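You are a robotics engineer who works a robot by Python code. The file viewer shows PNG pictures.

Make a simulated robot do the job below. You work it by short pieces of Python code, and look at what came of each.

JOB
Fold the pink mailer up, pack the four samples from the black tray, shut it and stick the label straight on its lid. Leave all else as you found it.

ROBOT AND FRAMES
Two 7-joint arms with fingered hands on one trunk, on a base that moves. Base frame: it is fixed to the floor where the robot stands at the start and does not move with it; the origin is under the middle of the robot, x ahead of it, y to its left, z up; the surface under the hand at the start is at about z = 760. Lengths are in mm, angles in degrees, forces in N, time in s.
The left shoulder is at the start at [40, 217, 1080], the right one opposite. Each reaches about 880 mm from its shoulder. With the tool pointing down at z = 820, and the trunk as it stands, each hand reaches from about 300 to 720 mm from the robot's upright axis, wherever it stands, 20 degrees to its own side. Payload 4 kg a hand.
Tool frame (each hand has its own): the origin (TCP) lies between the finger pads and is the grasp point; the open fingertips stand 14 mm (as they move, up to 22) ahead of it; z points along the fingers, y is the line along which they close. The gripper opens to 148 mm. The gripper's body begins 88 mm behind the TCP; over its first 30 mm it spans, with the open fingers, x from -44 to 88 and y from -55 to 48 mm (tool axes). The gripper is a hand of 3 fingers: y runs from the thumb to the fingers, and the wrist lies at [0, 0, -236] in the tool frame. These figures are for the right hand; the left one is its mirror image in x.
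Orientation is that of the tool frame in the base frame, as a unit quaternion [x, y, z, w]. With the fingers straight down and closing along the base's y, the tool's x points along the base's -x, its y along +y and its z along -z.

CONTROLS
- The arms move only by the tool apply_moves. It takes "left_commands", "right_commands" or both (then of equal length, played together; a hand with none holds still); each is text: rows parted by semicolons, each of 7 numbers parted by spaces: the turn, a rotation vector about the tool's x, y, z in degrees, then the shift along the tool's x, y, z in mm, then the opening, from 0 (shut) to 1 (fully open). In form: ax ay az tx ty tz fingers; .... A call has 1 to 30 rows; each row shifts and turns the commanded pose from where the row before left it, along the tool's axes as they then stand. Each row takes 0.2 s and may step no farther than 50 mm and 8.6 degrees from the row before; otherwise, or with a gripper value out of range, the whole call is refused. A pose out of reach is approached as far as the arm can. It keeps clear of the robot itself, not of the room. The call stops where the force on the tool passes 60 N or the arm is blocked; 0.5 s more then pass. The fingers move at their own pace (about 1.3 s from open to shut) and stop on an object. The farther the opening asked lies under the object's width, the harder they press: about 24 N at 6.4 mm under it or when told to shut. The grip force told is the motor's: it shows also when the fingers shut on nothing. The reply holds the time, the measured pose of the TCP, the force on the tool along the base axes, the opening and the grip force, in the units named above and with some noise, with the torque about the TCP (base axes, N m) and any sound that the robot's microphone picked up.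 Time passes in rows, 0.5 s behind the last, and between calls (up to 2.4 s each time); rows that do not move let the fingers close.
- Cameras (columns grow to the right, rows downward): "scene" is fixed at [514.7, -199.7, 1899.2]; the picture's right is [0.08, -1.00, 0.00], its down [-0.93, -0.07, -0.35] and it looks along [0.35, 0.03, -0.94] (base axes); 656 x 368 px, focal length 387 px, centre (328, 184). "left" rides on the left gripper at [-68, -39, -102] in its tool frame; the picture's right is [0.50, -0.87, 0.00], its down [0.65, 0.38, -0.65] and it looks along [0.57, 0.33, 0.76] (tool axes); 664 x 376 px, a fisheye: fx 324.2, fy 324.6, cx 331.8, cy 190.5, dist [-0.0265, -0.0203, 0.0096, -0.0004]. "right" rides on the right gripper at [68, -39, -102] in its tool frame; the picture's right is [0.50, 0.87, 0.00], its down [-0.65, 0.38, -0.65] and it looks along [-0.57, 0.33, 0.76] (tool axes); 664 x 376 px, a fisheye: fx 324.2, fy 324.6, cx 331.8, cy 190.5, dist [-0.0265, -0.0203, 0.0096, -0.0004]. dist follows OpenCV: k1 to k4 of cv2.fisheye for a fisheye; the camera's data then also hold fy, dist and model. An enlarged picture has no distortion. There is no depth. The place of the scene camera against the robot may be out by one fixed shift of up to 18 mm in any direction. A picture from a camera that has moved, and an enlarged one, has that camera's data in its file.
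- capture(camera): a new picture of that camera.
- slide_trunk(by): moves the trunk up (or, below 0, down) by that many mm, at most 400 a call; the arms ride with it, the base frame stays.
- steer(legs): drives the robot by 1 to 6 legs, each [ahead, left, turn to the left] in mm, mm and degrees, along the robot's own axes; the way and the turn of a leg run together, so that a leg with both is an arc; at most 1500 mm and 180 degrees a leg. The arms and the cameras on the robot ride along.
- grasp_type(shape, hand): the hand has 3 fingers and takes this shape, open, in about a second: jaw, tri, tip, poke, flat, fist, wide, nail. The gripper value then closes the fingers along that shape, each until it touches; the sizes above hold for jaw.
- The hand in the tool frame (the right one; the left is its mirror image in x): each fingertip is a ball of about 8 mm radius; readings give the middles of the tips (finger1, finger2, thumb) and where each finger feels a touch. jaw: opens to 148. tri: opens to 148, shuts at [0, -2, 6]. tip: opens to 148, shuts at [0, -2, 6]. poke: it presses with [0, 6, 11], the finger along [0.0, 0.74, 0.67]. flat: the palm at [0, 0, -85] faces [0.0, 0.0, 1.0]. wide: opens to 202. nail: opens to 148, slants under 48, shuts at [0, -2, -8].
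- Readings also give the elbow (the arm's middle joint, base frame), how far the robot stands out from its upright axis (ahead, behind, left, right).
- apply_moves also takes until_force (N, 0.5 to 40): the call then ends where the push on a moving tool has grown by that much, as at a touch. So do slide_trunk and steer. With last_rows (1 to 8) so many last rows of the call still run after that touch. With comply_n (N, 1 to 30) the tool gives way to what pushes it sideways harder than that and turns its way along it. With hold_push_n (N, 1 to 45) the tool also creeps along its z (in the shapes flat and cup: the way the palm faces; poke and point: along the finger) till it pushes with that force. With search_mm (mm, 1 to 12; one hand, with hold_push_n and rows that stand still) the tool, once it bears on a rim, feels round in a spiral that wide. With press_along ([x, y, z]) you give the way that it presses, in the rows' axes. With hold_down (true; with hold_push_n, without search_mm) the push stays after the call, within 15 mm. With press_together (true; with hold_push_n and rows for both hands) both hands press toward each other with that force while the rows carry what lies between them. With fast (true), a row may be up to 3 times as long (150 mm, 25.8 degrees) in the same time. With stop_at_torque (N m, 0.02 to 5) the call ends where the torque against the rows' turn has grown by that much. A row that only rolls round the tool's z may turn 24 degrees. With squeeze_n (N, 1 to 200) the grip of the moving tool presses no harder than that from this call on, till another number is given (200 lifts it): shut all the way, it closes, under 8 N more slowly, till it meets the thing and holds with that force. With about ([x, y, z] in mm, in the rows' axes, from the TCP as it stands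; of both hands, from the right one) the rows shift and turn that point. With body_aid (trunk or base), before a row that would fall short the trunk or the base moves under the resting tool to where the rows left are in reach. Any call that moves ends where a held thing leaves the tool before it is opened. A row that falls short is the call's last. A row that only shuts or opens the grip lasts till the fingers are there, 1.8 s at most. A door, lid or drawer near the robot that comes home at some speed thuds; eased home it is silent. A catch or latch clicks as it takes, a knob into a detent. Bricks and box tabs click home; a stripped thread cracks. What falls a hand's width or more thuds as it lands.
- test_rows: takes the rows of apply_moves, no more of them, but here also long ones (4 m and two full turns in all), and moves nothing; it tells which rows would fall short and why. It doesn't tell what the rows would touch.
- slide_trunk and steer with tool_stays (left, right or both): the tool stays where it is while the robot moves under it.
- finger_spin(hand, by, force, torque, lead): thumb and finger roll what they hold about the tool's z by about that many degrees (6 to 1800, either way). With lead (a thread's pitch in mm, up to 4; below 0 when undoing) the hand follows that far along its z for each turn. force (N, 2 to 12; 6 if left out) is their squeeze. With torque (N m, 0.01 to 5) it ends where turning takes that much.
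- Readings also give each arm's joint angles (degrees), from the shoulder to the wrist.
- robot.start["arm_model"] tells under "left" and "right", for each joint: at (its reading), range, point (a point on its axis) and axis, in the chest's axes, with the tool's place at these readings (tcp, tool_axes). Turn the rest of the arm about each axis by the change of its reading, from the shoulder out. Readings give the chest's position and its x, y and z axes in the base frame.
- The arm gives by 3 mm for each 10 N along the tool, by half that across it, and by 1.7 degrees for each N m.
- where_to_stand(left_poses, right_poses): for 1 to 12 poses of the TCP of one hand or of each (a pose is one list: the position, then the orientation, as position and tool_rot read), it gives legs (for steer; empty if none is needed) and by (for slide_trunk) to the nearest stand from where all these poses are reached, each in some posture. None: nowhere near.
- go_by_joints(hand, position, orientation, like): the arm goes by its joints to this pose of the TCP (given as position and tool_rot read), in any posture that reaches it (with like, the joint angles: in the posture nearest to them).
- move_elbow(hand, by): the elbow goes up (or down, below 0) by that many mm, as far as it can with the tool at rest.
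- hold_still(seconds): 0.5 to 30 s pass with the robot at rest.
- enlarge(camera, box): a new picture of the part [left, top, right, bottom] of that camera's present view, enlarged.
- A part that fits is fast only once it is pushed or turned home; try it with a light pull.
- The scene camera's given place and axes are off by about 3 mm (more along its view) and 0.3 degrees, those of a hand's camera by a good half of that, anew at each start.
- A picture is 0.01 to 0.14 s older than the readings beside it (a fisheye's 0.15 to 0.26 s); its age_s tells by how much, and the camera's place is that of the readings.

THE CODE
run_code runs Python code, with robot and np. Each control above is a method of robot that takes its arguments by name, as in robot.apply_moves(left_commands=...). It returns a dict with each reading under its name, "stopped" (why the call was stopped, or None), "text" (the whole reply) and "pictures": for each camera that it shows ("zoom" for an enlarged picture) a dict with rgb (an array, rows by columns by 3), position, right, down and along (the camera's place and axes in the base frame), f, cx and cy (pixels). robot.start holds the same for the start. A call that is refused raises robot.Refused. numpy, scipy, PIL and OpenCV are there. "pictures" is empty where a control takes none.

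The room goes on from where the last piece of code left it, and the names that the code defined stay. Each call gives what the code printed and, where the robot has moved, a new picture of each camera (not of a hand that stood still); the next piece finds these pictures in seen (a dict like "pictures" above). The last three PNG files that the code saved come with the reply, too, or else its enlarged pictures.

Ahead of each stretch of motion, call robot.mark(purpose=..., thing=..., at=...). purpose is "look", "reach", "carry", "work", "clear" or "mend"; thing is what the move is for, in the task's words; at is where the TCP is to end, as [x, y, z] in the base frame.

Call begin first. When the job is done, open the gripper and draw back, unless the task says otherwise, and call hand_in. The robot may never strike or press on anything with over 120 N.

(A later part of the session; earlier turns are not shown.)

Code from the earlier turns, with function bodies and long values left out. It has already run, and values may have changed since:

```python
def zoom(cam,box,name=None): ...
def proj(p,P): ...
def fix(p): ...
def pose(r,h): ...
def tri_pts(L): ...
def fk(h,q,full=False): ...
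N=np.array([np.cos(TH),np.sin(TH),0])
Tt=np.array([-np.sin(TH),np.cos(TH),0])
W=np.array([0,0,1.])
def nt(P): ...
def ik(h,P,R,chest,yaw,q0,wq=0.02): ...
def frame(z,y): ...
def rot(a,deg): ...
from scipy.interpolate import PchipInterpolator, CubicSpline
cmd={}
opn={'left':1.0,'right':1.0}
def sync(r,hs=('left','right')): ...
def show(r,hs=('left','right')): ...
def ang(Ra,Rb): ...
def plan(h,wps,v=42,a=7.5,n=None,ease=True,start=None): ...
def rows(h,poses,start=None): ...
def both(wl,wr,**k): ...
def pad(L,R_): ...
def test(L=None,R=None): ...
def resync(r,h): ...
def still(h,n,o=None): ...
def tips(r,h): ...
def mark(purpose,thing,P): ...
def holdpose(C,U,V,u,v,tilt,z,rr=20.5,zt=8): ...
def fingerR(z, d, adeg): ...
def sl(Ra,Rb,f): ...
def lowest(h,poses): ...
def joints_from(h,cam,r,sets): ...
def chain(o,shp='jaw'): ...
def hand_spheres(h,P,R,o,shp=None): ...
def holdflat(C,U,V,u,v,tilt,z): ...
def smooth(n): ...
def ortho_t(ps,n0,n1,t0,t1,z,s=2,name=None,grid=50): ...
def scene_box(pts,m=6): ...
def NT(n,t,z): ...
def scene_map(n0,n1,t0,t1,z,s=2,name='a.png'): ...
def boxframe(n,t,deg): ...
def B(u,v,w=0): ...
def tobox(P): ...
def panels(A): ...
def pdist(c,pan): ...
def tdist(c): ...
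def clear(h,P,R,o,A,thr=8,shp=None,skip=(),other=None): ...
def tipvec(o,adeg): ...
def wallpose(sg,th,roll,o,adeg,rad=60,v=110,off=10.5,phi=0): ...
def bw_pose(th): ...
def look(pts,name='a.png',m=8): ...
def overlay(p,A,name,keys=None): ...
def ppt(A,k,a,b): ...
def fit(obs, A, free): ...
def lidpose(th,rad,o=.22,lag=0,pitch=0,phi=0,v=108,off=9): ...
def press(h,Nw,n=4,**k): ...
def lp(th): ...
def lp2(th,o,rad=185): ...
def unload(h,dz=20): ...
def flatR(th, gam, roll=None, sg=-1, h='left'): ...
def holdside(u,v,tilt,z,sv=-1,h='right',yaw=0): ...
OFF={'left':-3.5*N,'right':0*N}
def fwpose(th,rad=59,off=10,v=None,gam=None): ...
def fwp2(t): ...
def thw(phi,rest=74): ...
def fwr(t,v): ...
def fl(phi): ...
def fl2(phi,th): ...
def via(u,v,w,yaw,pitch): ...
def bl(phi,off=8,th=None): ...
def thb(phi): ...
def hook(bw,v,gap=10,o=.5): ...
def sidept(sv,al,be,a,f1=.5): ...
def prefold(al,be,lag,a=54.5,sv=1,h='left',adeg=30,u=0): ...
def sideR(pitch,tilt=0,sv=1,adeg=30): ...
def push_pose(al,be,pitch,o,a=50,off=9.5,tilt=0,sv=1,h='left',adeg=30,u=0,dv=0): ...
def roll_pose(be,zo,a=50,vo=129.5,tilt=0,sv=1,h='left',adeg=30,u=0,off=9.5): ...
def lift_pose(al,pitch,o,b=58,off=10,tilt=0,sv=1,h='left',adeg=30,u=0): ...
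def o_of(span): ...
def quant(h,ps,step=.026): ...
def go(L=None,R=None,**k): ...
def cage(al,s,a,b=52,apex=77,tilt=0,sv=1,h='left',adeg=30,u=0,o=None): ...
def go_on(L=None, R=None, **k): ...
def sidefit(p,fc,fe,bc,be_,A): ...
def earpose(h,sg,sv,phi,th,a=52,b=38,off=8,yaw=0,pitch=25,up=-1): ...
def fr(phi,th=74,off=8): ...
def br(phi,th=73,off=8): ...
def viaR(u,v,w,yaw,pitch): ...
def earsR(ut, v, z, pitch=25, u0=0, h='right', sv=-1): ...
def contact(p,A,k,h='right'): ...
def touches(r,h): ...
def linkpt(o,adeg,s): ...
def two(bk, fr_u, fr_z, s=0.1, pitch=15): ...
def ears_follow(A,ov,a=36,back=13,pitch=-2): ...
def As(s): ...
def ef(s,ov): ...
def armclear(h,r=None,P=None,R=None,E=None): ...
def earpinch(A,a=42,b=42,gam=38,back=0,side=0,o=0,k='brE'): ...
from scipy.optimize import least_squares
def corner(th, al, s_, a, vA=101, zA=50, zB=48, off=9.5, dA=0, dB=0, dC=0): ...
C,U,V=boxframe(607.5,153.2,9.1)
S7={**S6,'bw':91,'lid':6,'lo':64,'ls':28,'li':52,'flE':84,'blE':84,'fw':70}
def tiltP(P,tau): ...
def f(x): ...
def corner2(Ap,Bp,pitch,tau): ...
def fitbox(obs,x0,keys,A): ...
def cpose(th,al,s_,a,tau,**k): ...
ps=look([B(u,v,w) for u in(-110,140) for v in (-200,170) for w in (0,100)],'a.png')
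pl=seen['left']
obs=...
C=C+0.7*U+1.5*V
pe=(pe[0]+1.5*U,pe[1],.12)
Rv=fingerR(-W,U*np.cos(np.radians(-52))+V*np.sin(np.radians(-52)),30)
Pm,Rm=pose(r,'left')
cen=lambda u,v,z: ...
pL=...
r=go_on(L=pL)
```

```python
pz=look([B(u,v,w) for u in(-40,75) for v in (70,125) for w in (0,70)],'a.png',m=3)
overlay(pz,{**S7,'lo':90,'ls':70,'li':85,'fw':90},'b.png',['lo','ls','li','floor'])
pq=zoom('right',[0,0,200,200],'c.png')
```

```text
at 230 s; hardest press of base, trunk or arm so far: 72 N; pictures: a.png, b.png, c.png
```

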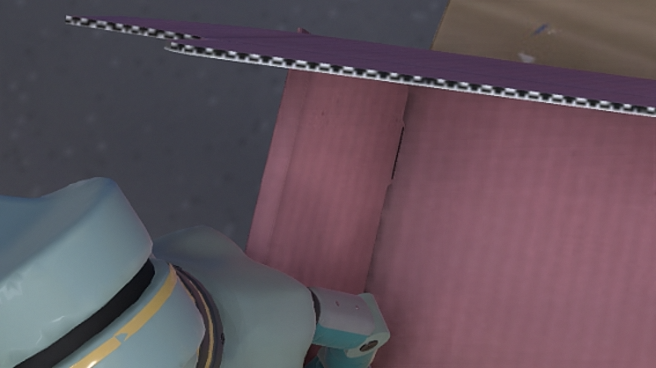

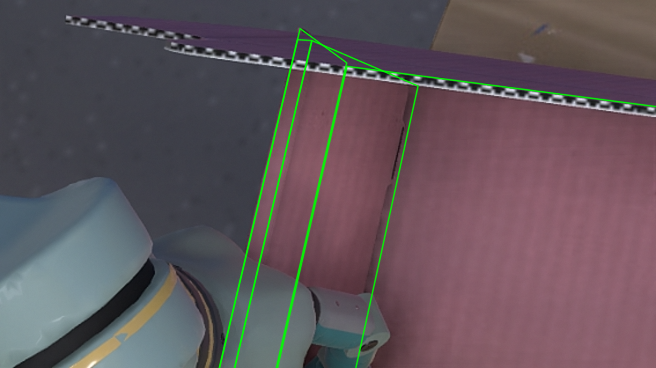

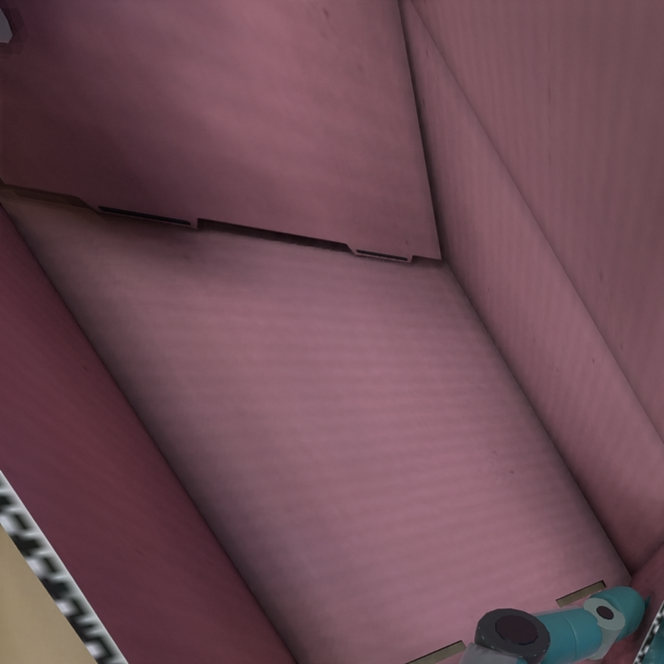

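```python
pL=[(cen(-59,108,32),Rv,.15),(cen(-57,109,35),Rv,0),(cen(-56,110,37),Rv,0),(cen(-56,110,37),Rv,0),(cen(-56,110,37),Rv,0)]
mark('work','the left inner wall of the mailer',pL[-1][0])
r=go_on(L=pL,squeeze_n=200); print(touches(r,'left'),r['right_ft_force'],[tobox(t).round() for t in tips(r,'left')],r['left_fingertips'])
pq=zoom('right',[0,0,200,200],'c.png')
```

```text
t 231.5 stopped: None
  left P [577.7 135.  805.1] nt [537.01 252.16 805.1 ] F(n,t,w) [ 1.77 -4.02 -1.9 ] tq [-0.08 -0.09 -0.04] w 29.8 g 23.8 q [  69.   33.  -81.  116. -146.  117.  118.]
     err [ 1.44 -3.27  1.1 ] [-0.19 -0.31 -0.28]
  >> left_mean force: [0.73, -3.88, -1.21]
  >> left_touch: [[-7.0, 5.1, 1.9], [7.5, 8.9, 11.0], [2.1, -15.4, 2.7]]
  >> right_mean force: [0.43, 0.04, 15.59]
  >> right_still pressing with: 16
  >> right_touch: [-, -, [0.0, -4.3, 4.7]]
  >> left joints allow a turn about the tool's z of: [320.0, -70.0]
  >> hardest press of base, trunk or arm so far: 72 N
  >> stops so far: 1
[array([-66.3, 105.3,  42.2]), array([-54.2,  96.3,  33.2]), array([-50.1, 120.8,  41.4])] [0.8, 0.6, 14.6] [array([-71., 106.,  42.]), array([-55.,  93.,  41.]), array([-50., 125.,  41.])] [[-11.4, 6.6, 1.9], [7.9, 12.7, 2.9], [0.6, -18.9, 3.4]]
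at 232 s; hardest press of base, trunk or arm so far: 72 N; pictures: scene, left, c.png
```

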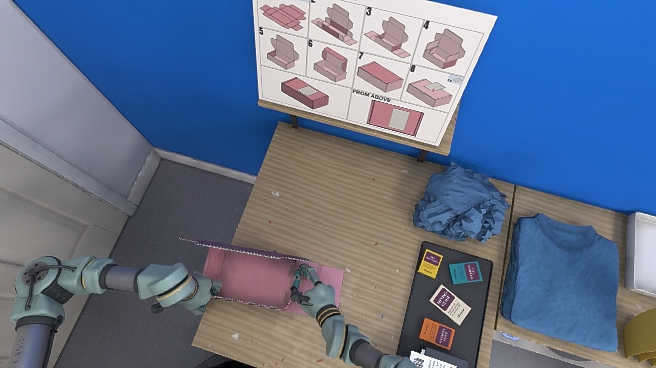

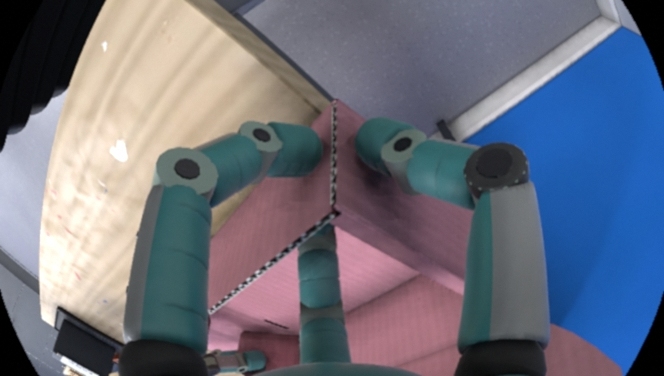

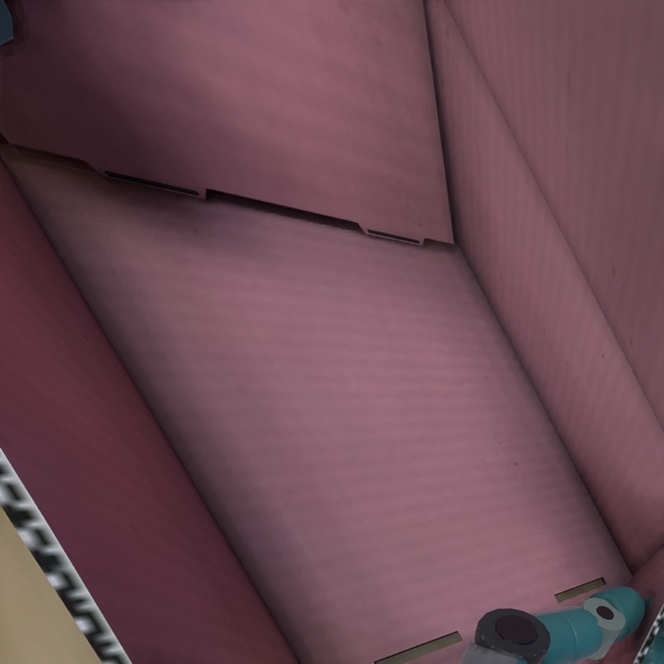

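```python
P0,R0=cmd['left']; piv=P0+6*R0[:,2]
pL=[]
for d in (5,10,15,15):
    Q=rot(U,-d); pL.append((piv+Q@(P0-piv)-min(d,10)*.25*W,Q@R0,0))
test(L=pL)
mark('work','the left inner wall of the mailer',pL[-1][0])
r=go_on(L=pL); print(touches(r,'left'),r['right_ft_force'],[tobox(t).round() for t in tips(r,'left')],r['left_fingertips'])
pq=zoom('right',[0,0,200,200],'c.png')
```

```text
test 4 every row is in reach
left fingertips at the last pose, as now bent (base frame): [[564.0, 137.0, 800.0], [579.0, 124.0, 802.0], [585.0, 155.0, 793.0]]
t 232.8 stopped: None
  left P [578.1 139.2 801.7] nt [536.53 256.35 801.7 ] F(n,t,w) [ 1.04 -3.46 -0.7 ] tq [ 0.25 -0.07  0.04] w 30.0 g 23.9 q [  59.   42.  -69.  120. -141.  103.  116.]
     err [ 1.76 -0.62  0.4 ] [ 0.57  0.05 -0.16]
  >> left_touch: [[-6.4, 5.9, 2.0], [4.6, 9.6, 4.3], [1.4, -13.5, 3.5]]
  >> right_still pressing with: 16
  >> right_touch: [-, -, [0.5, -4.6, 4.5]]
  >> left joints allow a turn about the tool's z of: [320.0, -80.0]
  >> hardest press of base, trunk or arm so far: 72 N
  >> stops so far: 1
[array([-65.8, 108.1,  39.5]), array([-57. , 100.2,  39.2]), array([-51.3, 122.3,  34.3])] [-0.2, 1.3, 14.8] [array([-71., 108.,  40.]), array([-56.,  97.,  42.]), array([-52., 127.,  35.])] [[-11.0, 7.8, 1.7], [7.3, 13.1, 2.3], [-0.5, -17.2, 1.8]]
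at 233 s; hardest press of base, trunk or arm so far: 72 N; pictures: scene, left, c.png
```

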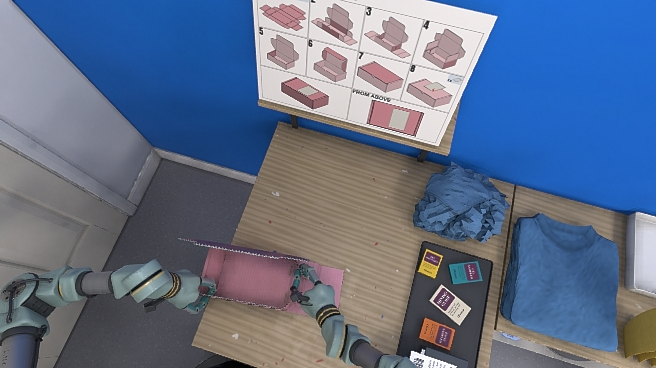

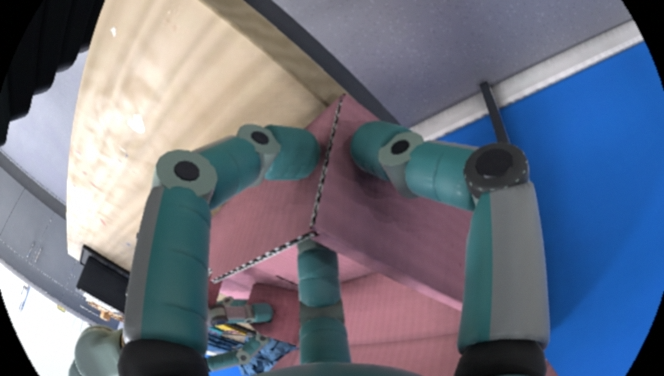

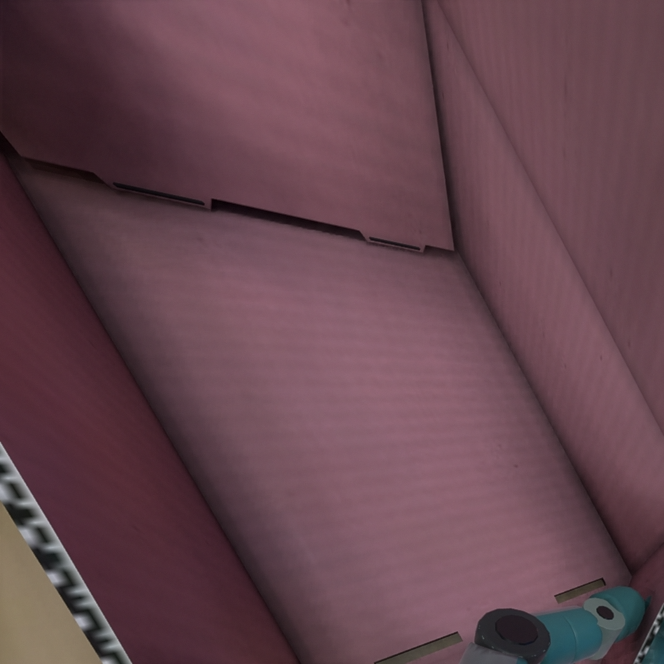

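```python
pl=seen['left']
ps=look([B(u,v,w) for u in(-90,90) for v in (-130,140) for w in (0,80)],'a.png')
pq2=zoom('right',[20,20,170,110],'b.png')
obs=[(pl,(343,95),'fw',(0,113.5)),(pl,(312,232),'fw',(70,113.5)),(pl,(213,280),'fw',(70,-113.5)),(pq,(459,632),'floor',(-23,-107.7)),(pq,(555,594),'floor',(23,-107.7)),(pq,(603,578),'floor',(53,-107.7))]
x=fitbox(obs,[1,-2,0,0,90],['fw'],S7)
```

```text
{'tau': np.float64(1.2), 'yaw': np.float64(-2.0), 'du': np.float64(-1.5), 'dv': np.float64(4.3), 'fw': np.float64(90.9)} [[-0.5, -0.1], [0.4, 0.1], [-40.7, 19.4], [1.0, -1.0], [-0.5, 1.5], [-0.6, -0.5]]
at 233 s; hardest press of base, trunk or arm so far: 72 N; pictures: a.png, b.png
```

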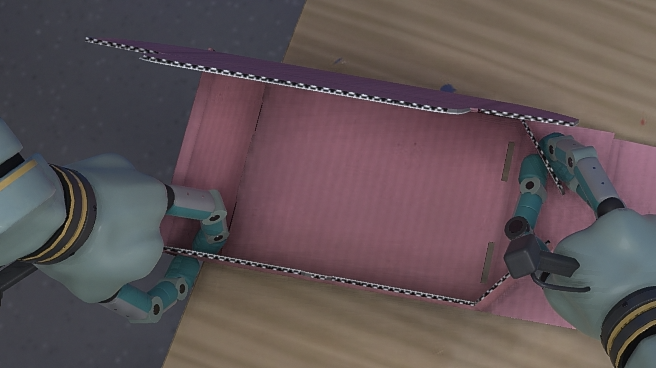

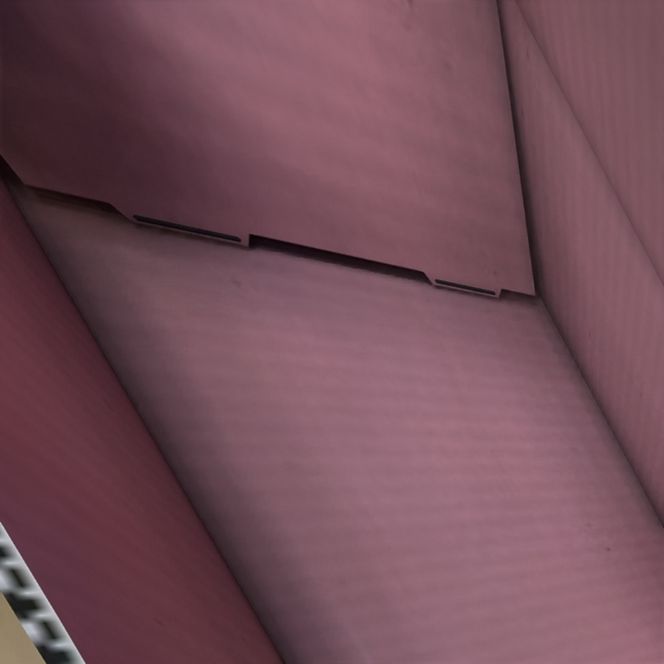

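```python
def tf(P,x): o=B(0,-116.5); return o+rot(W,x[1])@(tiltP(P,x[0])-o)+x[2]*U+x[3]*V
def onfloor(p,uv,x,w=0):
    s=least_squares(lambda q: proj(p,tf(B(q[0],q[1],w),x))-uv,[0,90]); return s.x.round(1)
for uv in [(133,222),(248,248),(432,284),(498,298),(535,296),(22,185)]: print(uv,onfloor(pq2,uv,x,0),onfloor(pq2,uv,x,3))
for uv in [(262,105),(255,133),(236,202),(508,161),(487,263)]: print(uv,onfloor(ps,uv,x,0),onfloor(ps,uv,x,3))
```

```text
(133, 222) [-50.5  90. ] [-50.1  85.2]
(248, 248) [-26.6  88.9] [-26.6  84.2]
(432, 284) [26.  89.5] [24.9 84.8]
(498, 298) [50.6 89.2] [49.  84.5]
(535, 296) [68.8 94.7] [66.9 89.9]
(22, 185) [-68.3  94.9] [-67.6  90.1]
(262, 105) [50.  85.5] [49.6 84.7]
(255, 133) [28.1 85.3] [27.7 84.5]
(236, 202) [-24.9  86.2] [-25.1  85.4]
(508, 161) [  39.5 -111.5] [  39.2 -111.8]
(487, 263) [ -37.3 -110.8] [ -37.4 -111.1]
at 233 s; hardest press of base, trunk or arm so far: 72 N; pictures: none, as the robot has not moved
```

```python
Cn=tf(C,[0,x[1],x[2],x[3]]); U,V=rot(W,x[1])@U,rot(W,x[1])@V; C=Cn; print(nt(C),np.degrees(np.arctan2(U@Tt,U@N)))
print([tobox(t).round() for t in tips(r,'left')])
def lowp(u,v,z,o,d,tilt,h='left',adeg=30,sv=1):
    dr=U*np.cos(np.radians(d))+sv*V*np.sin(np.radians(d)); R=rot(U,sv*tilt)@fingerR(-W,dr,adeg)
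    return B(u,v,z)-R@tipvec(o,adeg)+OFF[h],R,o
ks=np.array([(-54,89,42,.27,-54,-13),(-51,86,34,.31,-68,-4),(-46,82,24,.33,-83,5),(-43,79.5,17,.33,-90,10)],float)
fk_=PchipInterpolator([1,3.5,6,8],ks); pL=[lowp(*k) for k in fk_(np.arange(1,9))]
S8={**S7,'fw':90,'lo':90,'ls':80,'li':80,'flE':90,'blE':90}
prev=cmd['left'][1]
for p in pL: print(round(ang(prev,p[1]),1),tobox(p[0]).round(),[tobox(p[0]-OFF['left']+p[1]@tipvec(p[2],a)).round().tolist() for a in (150,270,30)],clear('left',p[0]-OFF['left'],p[1],p[2],S8,thr=3)); prev=p[1]
print(tobox(cmd['left'][0])); test(L=pL)
```

```text
[613.07 159.93 762.  ] 7.075489213076092
[array([-77., 101.,  40.]), array([-62.,  90.,  42.]), array([-59., 120.,  35.])]
4.5 [-74. 113.  43.] [[-98.0, 108.0, 38.0], [-59.0, 136.0, 31.0], [-54.0, 89.0, 42.0]] ['li:tip30 0']
6.6 [-71. 114.  41.] [[-97.0, 113.0, 35.0], [-53.0, 138.0, 31.0], [-53.0, 88.0, 39.0]] ['li:tip30 0']
6.7 [-68. 115.  39.] [[-95.0, 117.0, 33.0], [-47.0, 139.0, 30.0], [-52.0, 87.0, 36.0]] ['li:tip30 0']
7.0 [-64. 116.  37.] [[-91.0, 121.0, 31.0], [-40.0, 139.0, 30.0], [-50.0, 85.0, 32.0]] ['li:tip30 1']
7.5 [-58. 115.  35.] [[-86.0, 125.0, 29.0], [-31.0, 137.0, 30.0], [-48.0, 84.0, 28.0]] ['li:tip30 1']
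6.4 [-53. 114.  33.] [[-80.0, 127.0, 28.0], [-24.0, 133.0, 29.0], [-46.0, 82.0, 24.0]] ['lo:tip150 3', 'li:tip30 1']
4.8 [-50. 112.  31.] [[-75.0, 127.0, 27.0], [-19.0, 130.0, 27.0], [-44.0, 81.0, 20.0]] ['lo:tip150 2', 'li:tip30 1']
3.8 [-46. 111.  29.] [[-71.0, 127.0, 25.0], [-15.0, 127.0, 25.0], [-43.0, 79.0, 17.0]] ['lo:tip150 2', 'li:tip30 1']
[-65.89 105.58  40.3 ]
test 8 every row is in reach
left fingertips at the last pose, as now bent (base frame): [[585.0, 150.0, 788.0], [588.0, 132.0, 785.0], [612.0, 150.0, 789.0]]
at 233 s; hardest press of base, trunk or arm so far: 72 N; pictures: scene
```

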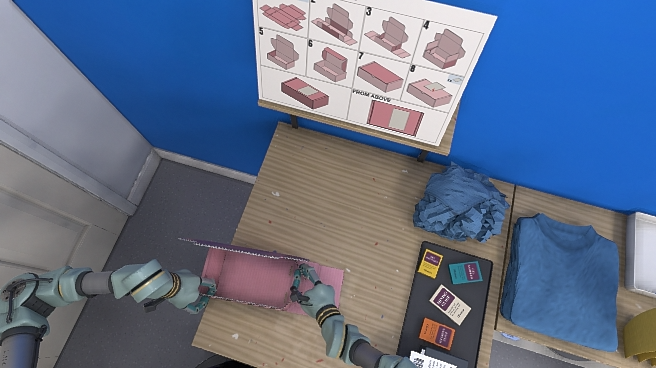

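```python
ks=np.array([(-57,89,41,.245,-57,-12),(-55,88,38,.245,-72,-6),(-54,86.5,34,.27,-87,0),(-48,83,25,.30,-90,6),(-43,80,17.5,.33,-90,10)],float)
fk_=PchipInterpolator([1,3.4,5.8,7.5,9],ks); pL=[lowp(*k) for k in fk_(np.arange(1,10))]
prev=cmd['left'][1]
for p in pL: print(round(ang(prev,p[1]),1),round(p[2],2),[tobox(p[0]-OFF['left']+p[1]@tipvec(p[2],a)).round().tolist() for a in (150,270,30)],clear('left',p[0]-OFF['left'],p[1],p[2],S8,thr=3)); prev=p[1]
opn['left']=.2
mark('work','the left inner wall of the mailer',pL[-1][0])
r=go_on(L=pL); print(touches(r,'left'),r['right_ft_force'],[tobox(t).round() for t in tips(r,'left')],r['left_fingertips'])
pq=zoom('right',[0,0,200,200],'c.png')
```

```text
7.6 0.24 [[-97.0, 109.0, 37.0], [-59.0, 133.0, 32.0], [-57.0, 89.0, 41.0]] ['li:tip30 0']
6.7 0.24 [[-94.0, 113.0, 36.0], [-53.0, 133.0, 32.0], [-56.0, 89.0, 40.0]] ['li:tip30 -0']
6.7 0.24 [[-90.0, 117.0, 35.0], [-48.0, 133.0, 33.0], [-55.0, 88.0, 39.0]] ['li:tip30 -0']
7.1 0.25 [[-86.0, 120.0, 35.0], [-42.0, 131.0, 34.0], [-55.0, 88.0, 37.0]] ['li:tip30 -0']
7.5 0.26 [[-83.0, 125.0, 34.0], [-36.0, 130.0, 34.0], [-54.0, 87.0, 36.0]] ['li:tip30 -0']
5.1 0.27 [[-80.0, 127.0, 34.0], [-31.0, 130.0, 34.0], [-54.0, 86.0, 33.0]] ['li:tip30 -0']
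4.2 0.29 [[-76.0, 128.0, 31.0], [-25.0, 128.0, 31.0], [-50.0, 84.0, 28.0]] ['lo:tip150 3', 'li:tip30 0']
3.2 0.31 [[-73.0, 128.0, 28.0], [-20.0, 128.0, 28.0], [-46.0, 82.0, 22.0]] ['lo:tip150 2', 'li:tip30 0']
2.5 0.33 [[-71.0, 128.0, 26.0], [-15.0, 128.0, 26.0], [-43.0, 80.0, 18.0]] ['lo:tip150 2', 'li:tip30 0']
t 235.2 stopped: None
  left P [596.5 143.6 791.2] nt [553.61 264.48 791.2 ] F(n,t,w) [-0.66 -0.24  0.5 ] tq [-0.04 -0.01 -0.02] w 46.8 g 0.0 q [  78.   28.  -94.  108. -142.  115.   80.]
     err [ 0.32 -0.27  1.16] [ 0.14  0.31 -0.29]
  >> left_touch: [-, [24.6, 12.6, 11.1], -]
  >> right_still pressing with: 16
  >> right_touch: [-, -, [0.5, -5.3, 4.9]]
  >> left joints allow a turn about the tool's z of: [270.0, -110.0]
  >> hardest press of base, trunk or arm so far: 72 N
  >> stops so far: 1
[None, array([-45. ,  85.8,  14.4]), None] [-0.7, -0.1, 16.0] [array([-73., 128.,  26.]), array([-45.,  79.,  18.]), array([-19., 128.,  26.])] [[-27.0, 15.7, 6.9], [30.0, 16.2, 6.3], [-0.1, -31.6, 6.5]]
at 235 s; hardest press of base, trunk or arm so far: 72 N; pictures: scene, left, c.png
```

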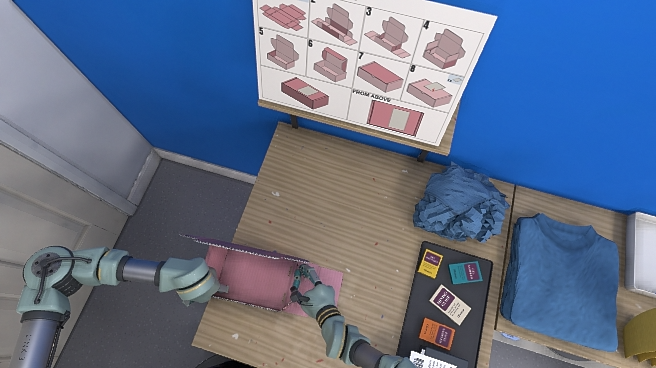

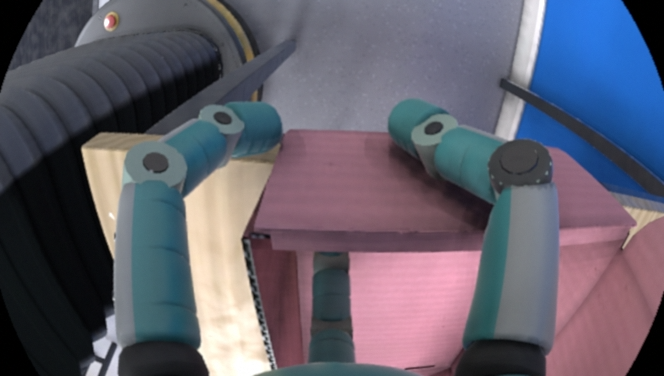

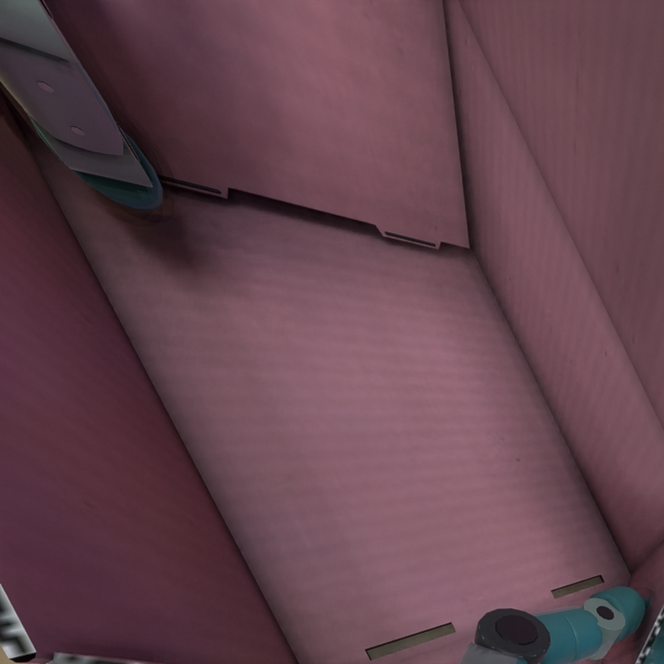

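```python
pa=lowp(-35,79,17.5,.33,-90,10); pb=lowp(-26,79,17.5,.33,-90,10)
pL=[pa,pb]+[(pb[0]+k*V,pb[1],0) for k in (1,2.5,4,5,5,5,5)]
mark('work','the left inner wall of the mailer',pL[-1][0])
r=go_on(L=pL); print(touches(r,'left'),r['right_ft_force'],[tobox(t).round() for t in tips(r,'left')],r['left_fingertips'])
pq=zoom('right',[0,0,200,200],'c.png')
```

```text
t 237.5 stopped: None
  left P [613.9 147.8 788. ] nt [569.76 272.21 788.  ] F(n,t,w) [-3.22  8.41  0.8 ] tq [-0.02  0.02  0.03] w 19.5 g 24.0 q [  78.   28.  -95.  104. -141.  114.   77.]
     err [ 0.44  1.41 -2.04] [ 0.2   0.38 -0.03]
  >> left_mean force: [-0.33, 8.22, 0.16]
  >> left_touch: [[-4.2, 1.7, -0.1], [6.8, 4.3, 3.0], [3.7, -9.1, 2.2]]
  >> right_mean force: [0.06, -5.24, 15.76]
  >> right_still pressing with: 16
  >> right_touch: [-, -, [0.2, -4.5, 4.9]]
  >> left joints allow a turn about the tool's z of: [270.0, -110.0]
  >> hardest press of base, trunk or arm so far: 72 N
  >> stops so far: 1
[array([-32.7, 119.5,  27.6]), array([-29.5, 109.4,  22.6]), array([-19.4, 118.5,  25. ])] [-0.1, -5.8, 15.2] [array([-33., 122.,  29.]), array([-30., 105.,  21.]), array([-20., 122.,  25.])] [[-6.9, 0.2, -0.5], [10.5, 7.2, 3.5], [-0.1, -10.4, 2.8]]
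at 238 s; hardest press of base, trunk or arm so far: 72 N; pictures: scene, left, c.png
```

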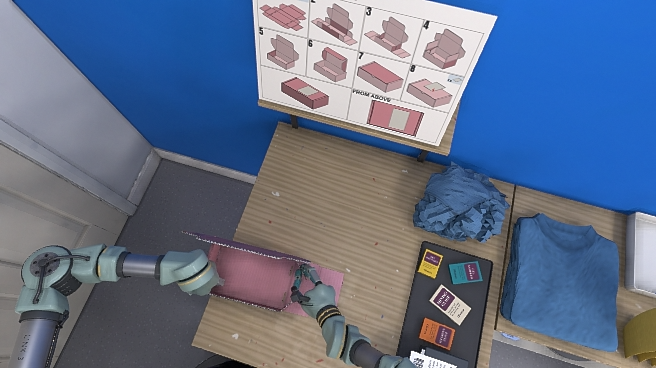

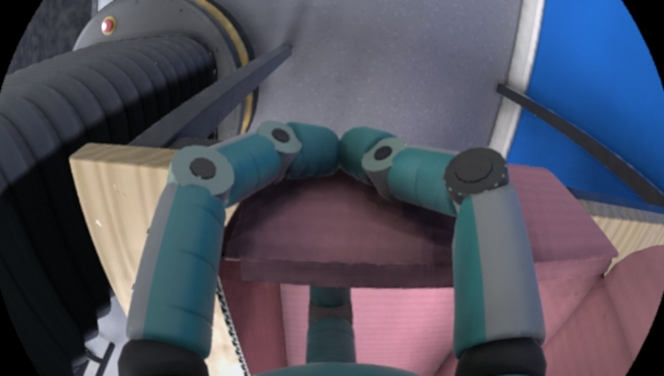

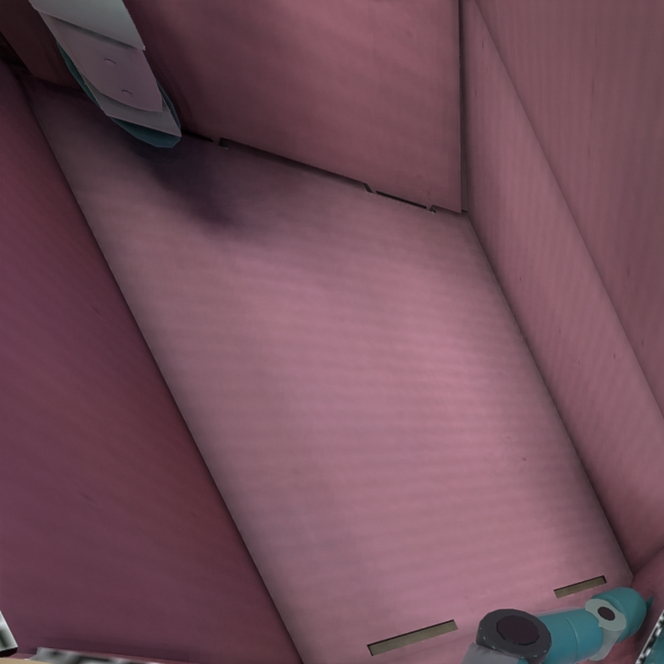

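```python
pq2=zoom('right',[30,15,150,85],'b.png')
ps=look([B(u,v,w) for u in(-90,90) for v in (-130,140) for w in (0,80)],'a.png')
```

```text
at 238 s; hardest press of base, trunk or arm so far: 72 N; pictures: b.png, a.png
```

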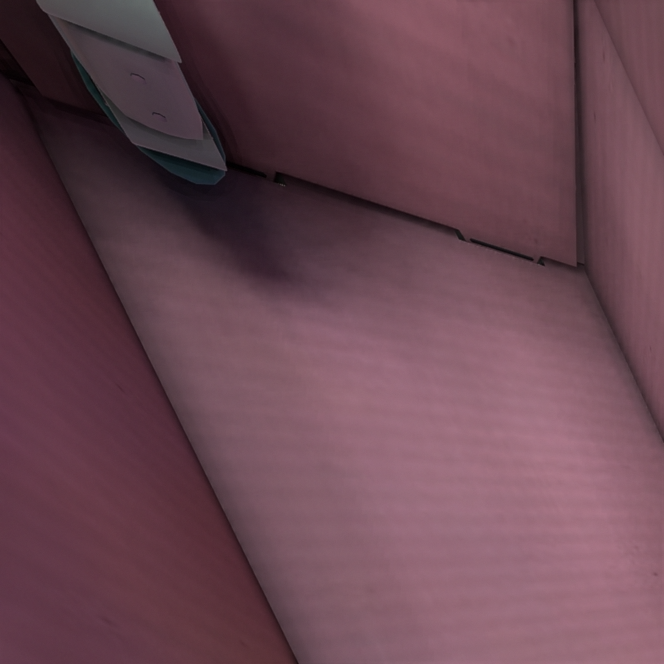

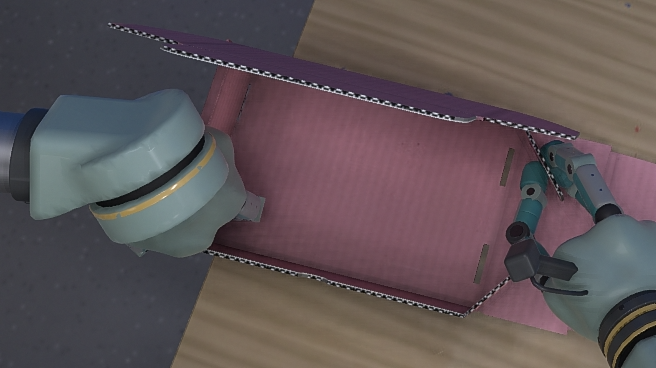

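```python
P0,R0=cmd['left']; piv=P0+6*R0[:,2]
pL=[]
for d,dz in ((3,3),(6,6),(8,9),(8,11),(8,11)):
    Q=rot(U,d); pL.append((piv+Q@(P0-piv)-dz*W+2.5*V,Q@R0,0))
mark('work','the tabs of the left inner wall',pL[-1][0])
r=go_on(L=pL); print(touches(r,'left'),r['right_ft_force'],[tobox(t).round() for t in tips(r,'left')],r['left_fingertips'])
pq2=zoom('right',[30,15,150,85],'b.png')
```

```text
t 238.8 stopped: None
  left P [616.  148.3 781.3] nt [571.71 273.13 781.3 ] F(n,t,w) [-5.14  6.37  7.6 ] tq [-0.57  0.06 -0.08] w 18.9 g 24.0 q [  80.   23. -100.  100. -142.  118.   76.]
     err [2.4  0.23 2.46] [-0.77  0.49 -0.24]
  >> left_touch: [[-3.8, 1.7, 1.1], [10.7, 2.5, 8.0], [2.7, -8.0, 0.8]]
  >> right_still pressing with: 16
  >> right_touch: [-, -, [-0.5, -3.6, 5.2]]
  >> left joints allow a turn about the tool's z of: [270.0, -110.0]
  >> hardest press of base, trunk or arm so far: 72 N
  >> stops so far: 1
[array([-30.5, 120.1,  20. ]), array([-24. , 109.7,   9.5]), array([-18.8, 119.2,  20. ])] [0.4, -2.0, 16.2] [array([-31., 125.,  22.]), array([-28., 105.,  13.]), array([-18., 123.,  19.])] [[-8.1, -0.6, 0.9], [12.3, 7.5, 2.9], [-0.1, -10.4, 2.8]]
at 239 s; hardest press of base, trunk or arm so far: 72 N; pictures: scene, left, b.png
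```

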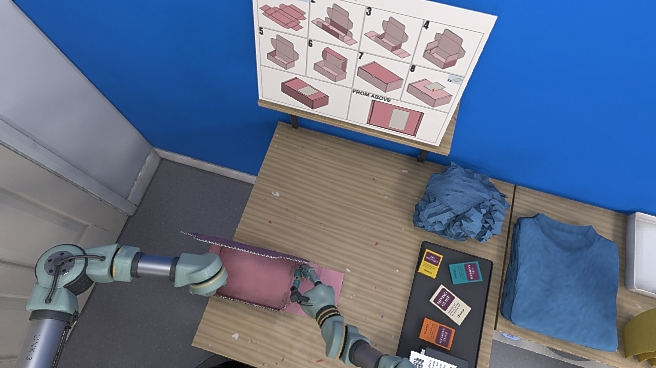

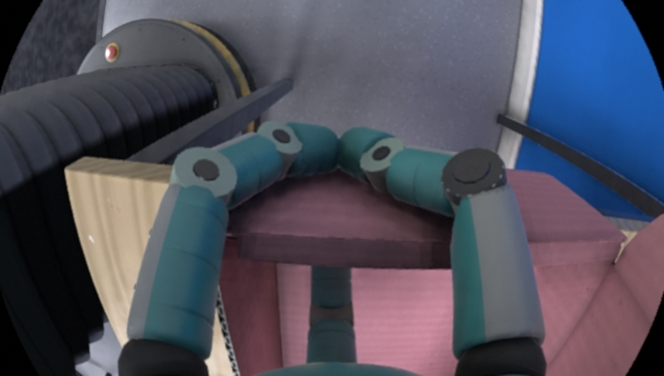

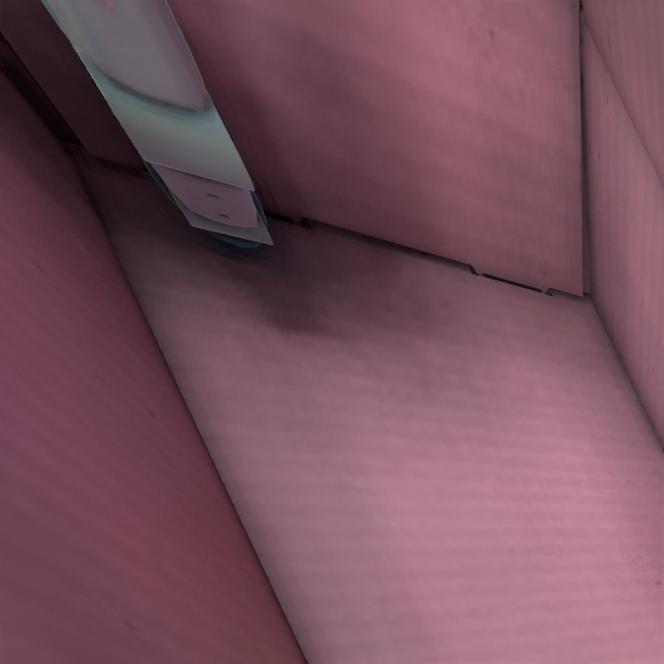

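```python
pl=seen['left']
ps=look([B(u,v,w) for u in(-90,90) for v in (-130,140) for w in (0,80)],'a.png')
pz=zoom('left',[170,200,370,376],'b.png')
pq=zoom('right',[0,0,200,200],'c.png')
```

```text
at 239 s; hardest press of base, trunk or arm so far: 72 N; pictures: a.png, b.png, c.png
```

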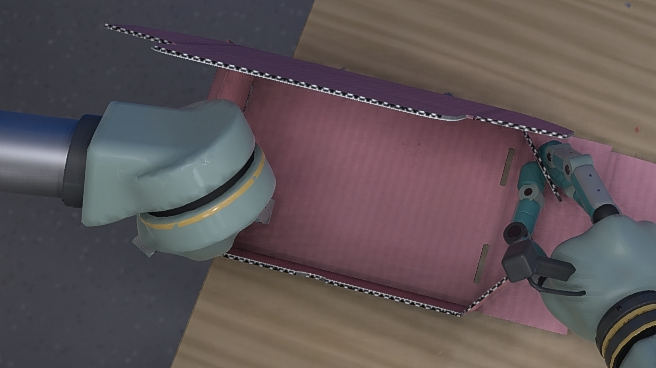

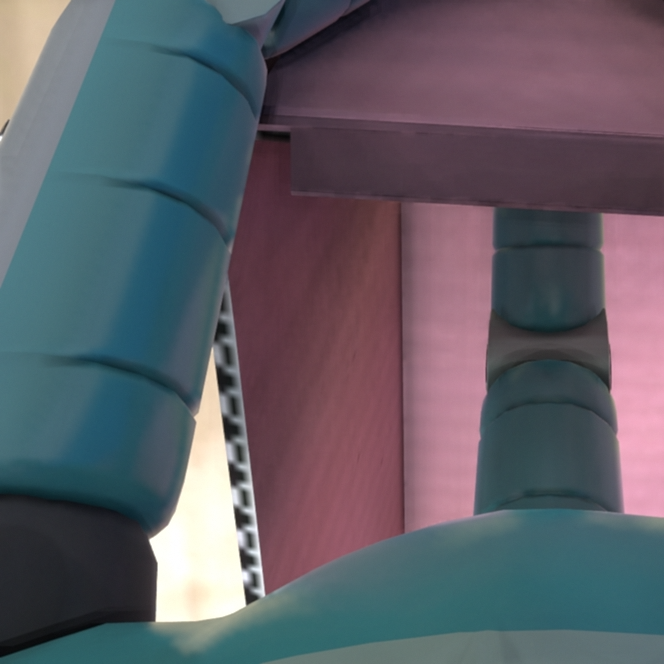

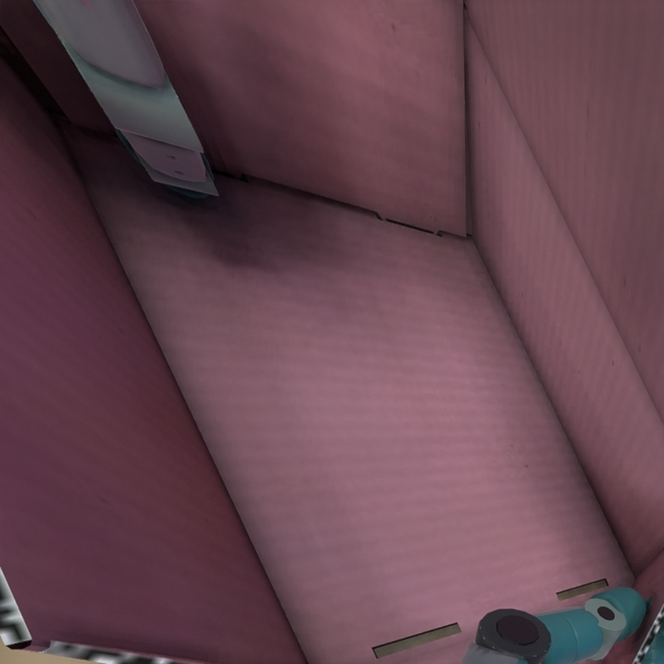

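```python
obs=[(ps,(508,167),'floor',(38,-110)),(ps,(481,263),'floor',(-38,-110)),(ps,(464,316),'fw',(70,-113.5)),(ps,(310,275),'fw',(70,0)),(ps,(525,129),'bw',(70,-113.5)),
     (pq,(457,624),'floor',(-23,-107.7)),(pq,(557,594),'floor',(23,-107.7)),(pq,(605,579),'floor',(53,-107.7)),(pq,(25,645),'fw',(70,-113.5)),(pq,(472,237),'floor',(70.5,108.5))]
x=fitbox(obs,[0,-2,0,0,82,91],['fw','bw'],{**S8})
for uv in [(380,220),(440,235),(246,180)]: print(onfloor(pq,uv,x,1.5))
for uv in [(250,88),(245,110)]: print(onfloor(ps,uv,x,1.5))
```

```text
{'tau': np.float64(1.3), 'yaw': np.float64(-4.4), 'du': np.float64(-0.2), 'dv': np.float64(1.9), 'fw': np.float64(84.7), 'bw': np.float64(99.8)} [[-2.7, 1.7], [-2.3, 2.2], [-4.5, 0.2], [-1.3, 1.7], [-13.4, -0.5], [0.5, -2.0], [-1.6, -0.5], [0.1, 0.1], [0.7, 2.2], [5.9, 0.6]]
[20.5 98.7]
[ 47.7 100. ]
[-25.5  99.9]
[ 49.8 106.5]
[ 32.1 104.5]
at 239 s; hardest press of base, trunk or arm so far: 72 N; pictures: none, as the robot has not moved
```

```python
resync(r,'left'); P0,R0=cmd['left']; Pm,Rm=pose(r,'left')
pL=[(P0+1.5*W,R0,.24),(P0+3.5*W,R0,.24),(P0+5*W,R0,.24)]
mark('clear','the left inner wall of the mailer',pL[-1][0])
r=go_on(L=pL); print(touches(r,'left'),r['right_ft_force'],[tobox(t).round() for t in tips(r,'left')],r['left_fingertips'])
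pq2=zoom('right',[30,15,150,85],'b.png')
```

```text
t 240.0 stopped: None
  left P [614.6 146.6 782. ] nt [570.69 271.18 782.  ] F(n,t,w) [0.3  1.49 1.4 ] tq [-0.03  0.01 -0.01] w 37.9 g 0.0 q [  80.   23. -100.  100. -142.  118.   76.]
     err [-1.97 -0.83 -2.42] [ 0.75 -0.3  -0.26]
  >> left_touch: [-, [21.7, 11.4, 13.6], -]
  >> right_still pressing with: 16
  >> right_touch: [-, -, [0.1, -3.9, 4.9]]
  >> left joints allow a turn about the tool's z of: [270.0, -110.0]
  >> hardest press of base, trunk or arm so far: 72 N
  >> stops so far: 1
[None, array([-27.6,  96.5,   0.5]), None] [-0.1, -1.1, 15.8] [array([-52., 131.,  19.]), array([-29.,  94.,   8.]), array([ -5., 130.,  20.])] [[-24.1, 13.8, 6.6], [20.9, 12.6, 5.5], [-0.5, -27.1, 5.7]]
at 240 s; hardest press of base, trunk or arm so far: 72 N; pictures: scene, left, b.png
```

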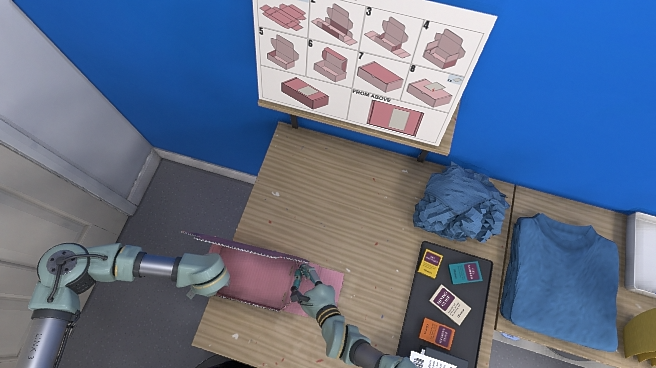

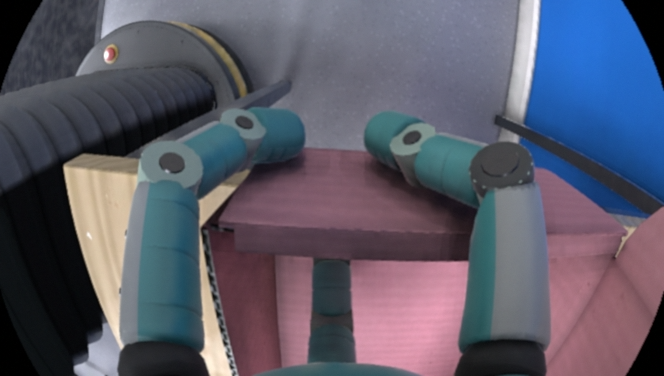

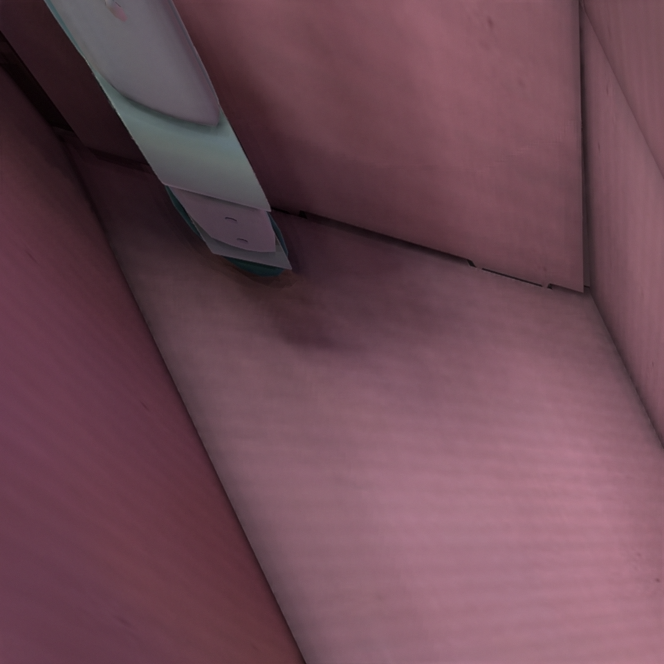

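```python
sync(r,['left'])
def toppose(u,v,z,o,tilt,yaw,h='left',adeg=30,sv=1):
    R=rot(W,yaw)@rot(U,sv*tilt)@fingerR(-W,-sv*V,adeg); mid=-.5*tipvec(o,adeg); mid[2]=6
    return B(u,v,z)-R@mid,R,o
wl=[toppose(-28,131.5,45,.24,13,-2),toppose(-28,131.5,78,.24,5,-4),toppose(-28,124,92,.24,1,-4),toppose(-28,113,88,.24,0,-4)]
pL=plan('left',wl,v=22)
for p in pL: print([tobox(p[0]+p[1]@tipvec(p[2],a)).round().tolist() for a in (150,270,30)])
mark('reach','the top of the left double wall',toppose(-28,113,80,.24,0,-4)[0])
r=go_on(L=pL); print([tobox(t).round() for t in tips(r,'left')])
pq2=zoom('right',[30,15,150,85],'b.png')
```

```text
[[-50.0, 131.0, 29.0], [-6.0, 130.0, 29.0], [-29.0, 93.0, 18.0]]
[[-50.0, 132.0, 46.0], [-6.0, 131.0, 46.0], [-29.0, 94.0, 37.0]]
[[-50.0, 133.0, 63.0], [-6.0, 130.0, 63.0], [-30.0, 94.0, 57.0]]
[[-50.0, 133.0, 80.0], [-6.0, 130.0, 80.0], [-31.0, 93.0, 77.0]]
[[-50.0, 123.0, 92.0], [-6.0, 120.0, 92.0], [-31.0, 83.0, 91.0]]
[[-50.0, 115.0, 88.0], [-6.0, 111.0, 88.0], [-31.0, 74.0, 88.0]]
t 242.1 stopped: None
  left P [613.9 128.5 856.3] nt [573.77 253.33 856.3 ] F(n,t,w) [-0.31  0.04 -0.1 ] tq [-0.    0.01 -0.03] w 34.8 g 0.1 q [  82.   32.  -86.  109. -134.  112.   73.]
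     err [ 1.17 -2.73  1.3 ] [-0.09  0.06  0.02]
  >> right_still pressing with: 16
  >> right_touch: [-, -, [0.2, -4.0, 5.2]]
  >> left joints allow a turn about the tool's z of: [260.0, -120.0]
  >> heard: click, click
  >> hardest press of base, trunk or arm so far: 72 N
  >> stops so far: 1
[array([-49., 111.,  90.]), array([-29.,  71.,  89.]), array([ -4., 109.,  89.])]
at 242 s; hardest press of base, trunk or arm so far: 72 N; pictures: scene, left, b.png
```

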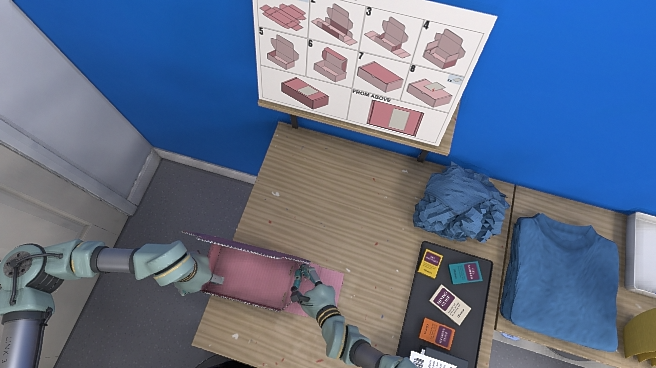

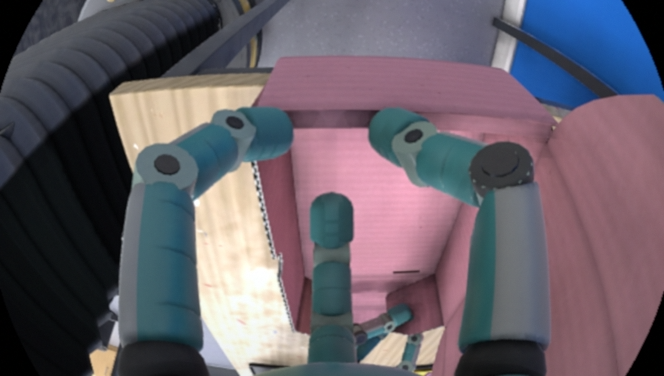

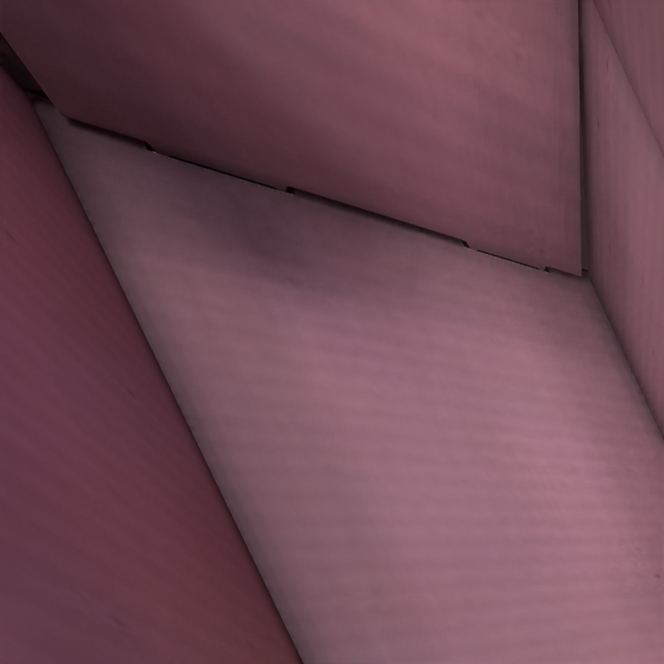

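```python
sync(r,['left']); resync(r,'right')
wlp=[toppose(-24,128,86,.26,0,-4),toppose(-20,128.5,66,.26,0,-4),toppose(-20,128.5,46,.26,0,-4)]
gL=(wlp[-1][0]-2.5*V,wlp[-1][1],0)
Cold=(C,U,V)
Cn,Un,Vn=boxframe(625,122,0)
def under(v,z,o,pitch,u=0,fr=None):
    C_,U_,V_=fr or (C,U,V); p_=np.radians(pitch); R=frame(V_*np.cos(p_)-W*np.sin(p_),-W)
    return C_+u*U_+v*V_+(z-1)*W-R@np.array([0,(8+74*o)*.5,6]),R,o
preR=under(-290,24,.45,35,fr=(Cn,Un,Vn))
Pm,Rm=pose(r,'right')
wr=[(Pm-4*Rm[:,1]*-1,Rm,.3),(Pm-45*Rm[:,2]+4*Rm[:,1]+5*W,Rm,.33),(B(0,-255,100),sl(Rm,preR[1],.5),.4),preR]
pR=[(cmd['right'][0]+2*W,cmd['right'][1],.15)]+plan('right',wr,v=32,start=(cmd['right'][0]+2*W,cmd['right'][1],.15))
pL=plan('left',wlp,v=14); pL=pL+[gL]*(len(pR)-len(pL))
S9={**S8,'ls':90,'li':90,'fw':85,'bw':88,'brE':52,'frE':54}
for p in pR: print(nt(p[0]).round(),round(p[2],2),clear('right',*p,S9,thr=10),armclear('right',P=p[0],R=p[1],E=np.array([390,-380,1030.])))
test(L=pL,R=pR); print(len(pL),len(pR),r['right_elbow'])
```

```text
[669.  18. 800.] 0.15 ['frE:f270.1 -5', 'brE:tip30 5', 'ro:f150.2 8', 'rs:f150.2 8', 'ri:f150.1 8'] [106. 110.]
[670.  16. 801.] 0.26 ['frE:f270.1 -5', 'ro:f150.2 5', 'rs:f150.2 6', 'ri:f150.2 6', 'table:f150.2 7'] [105. 111.]
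[663.   6. 809.] 0.32 ['frE:f270.1 -6'] [106. 119.]
[644. -15. 829.] 0.33 ['frE:f270.3 3'] [110. 140.]
[643. -30. 839.] 0.35 [] [115. 159.]
[643. -46. 847.] 0.36 [] [119. 175.]
[644. -61. 854.] 0.37 [] [122. 188.]
[645. -76. 859.] 0.39 [] [124. 198.]
[645. -90. 861.] 0.4 [] [124. 203.]
[ 643. -104.  860.] 0.41 [] [119. 202.]
[ 640. -117.  854.] 0.42 [] [111. 196.]
[ 637. -130.  844.] 0.43 [] [100. 183.]
[ 633. -143.  830.] 0.44 [] [ 85. 165.]
[ 627. -156.  814.] 0.45 [] [ 66. 142.]
[ 625. -161.  805.] 0.45 [] [ 57. 131.]
test 15 every row is in reach
left fingertips at the last pose, as now bent (base frame): [[601.0, 162.0, 807.0], [617.0, 120.0, 807.0], [645.0, 156.0, 807.0]]
right fingertips at the last pose, as now bent (base frame): [[581.0, -287.0, 796.0], [571.0, -285.0, 796.0], [578.0, -279.0, 807.0]]
15 15 [383.2, -388.9, 1137.8]
at 242 s; hardest press of base, trunk or arm so far: 72 N; pictures: scene
```

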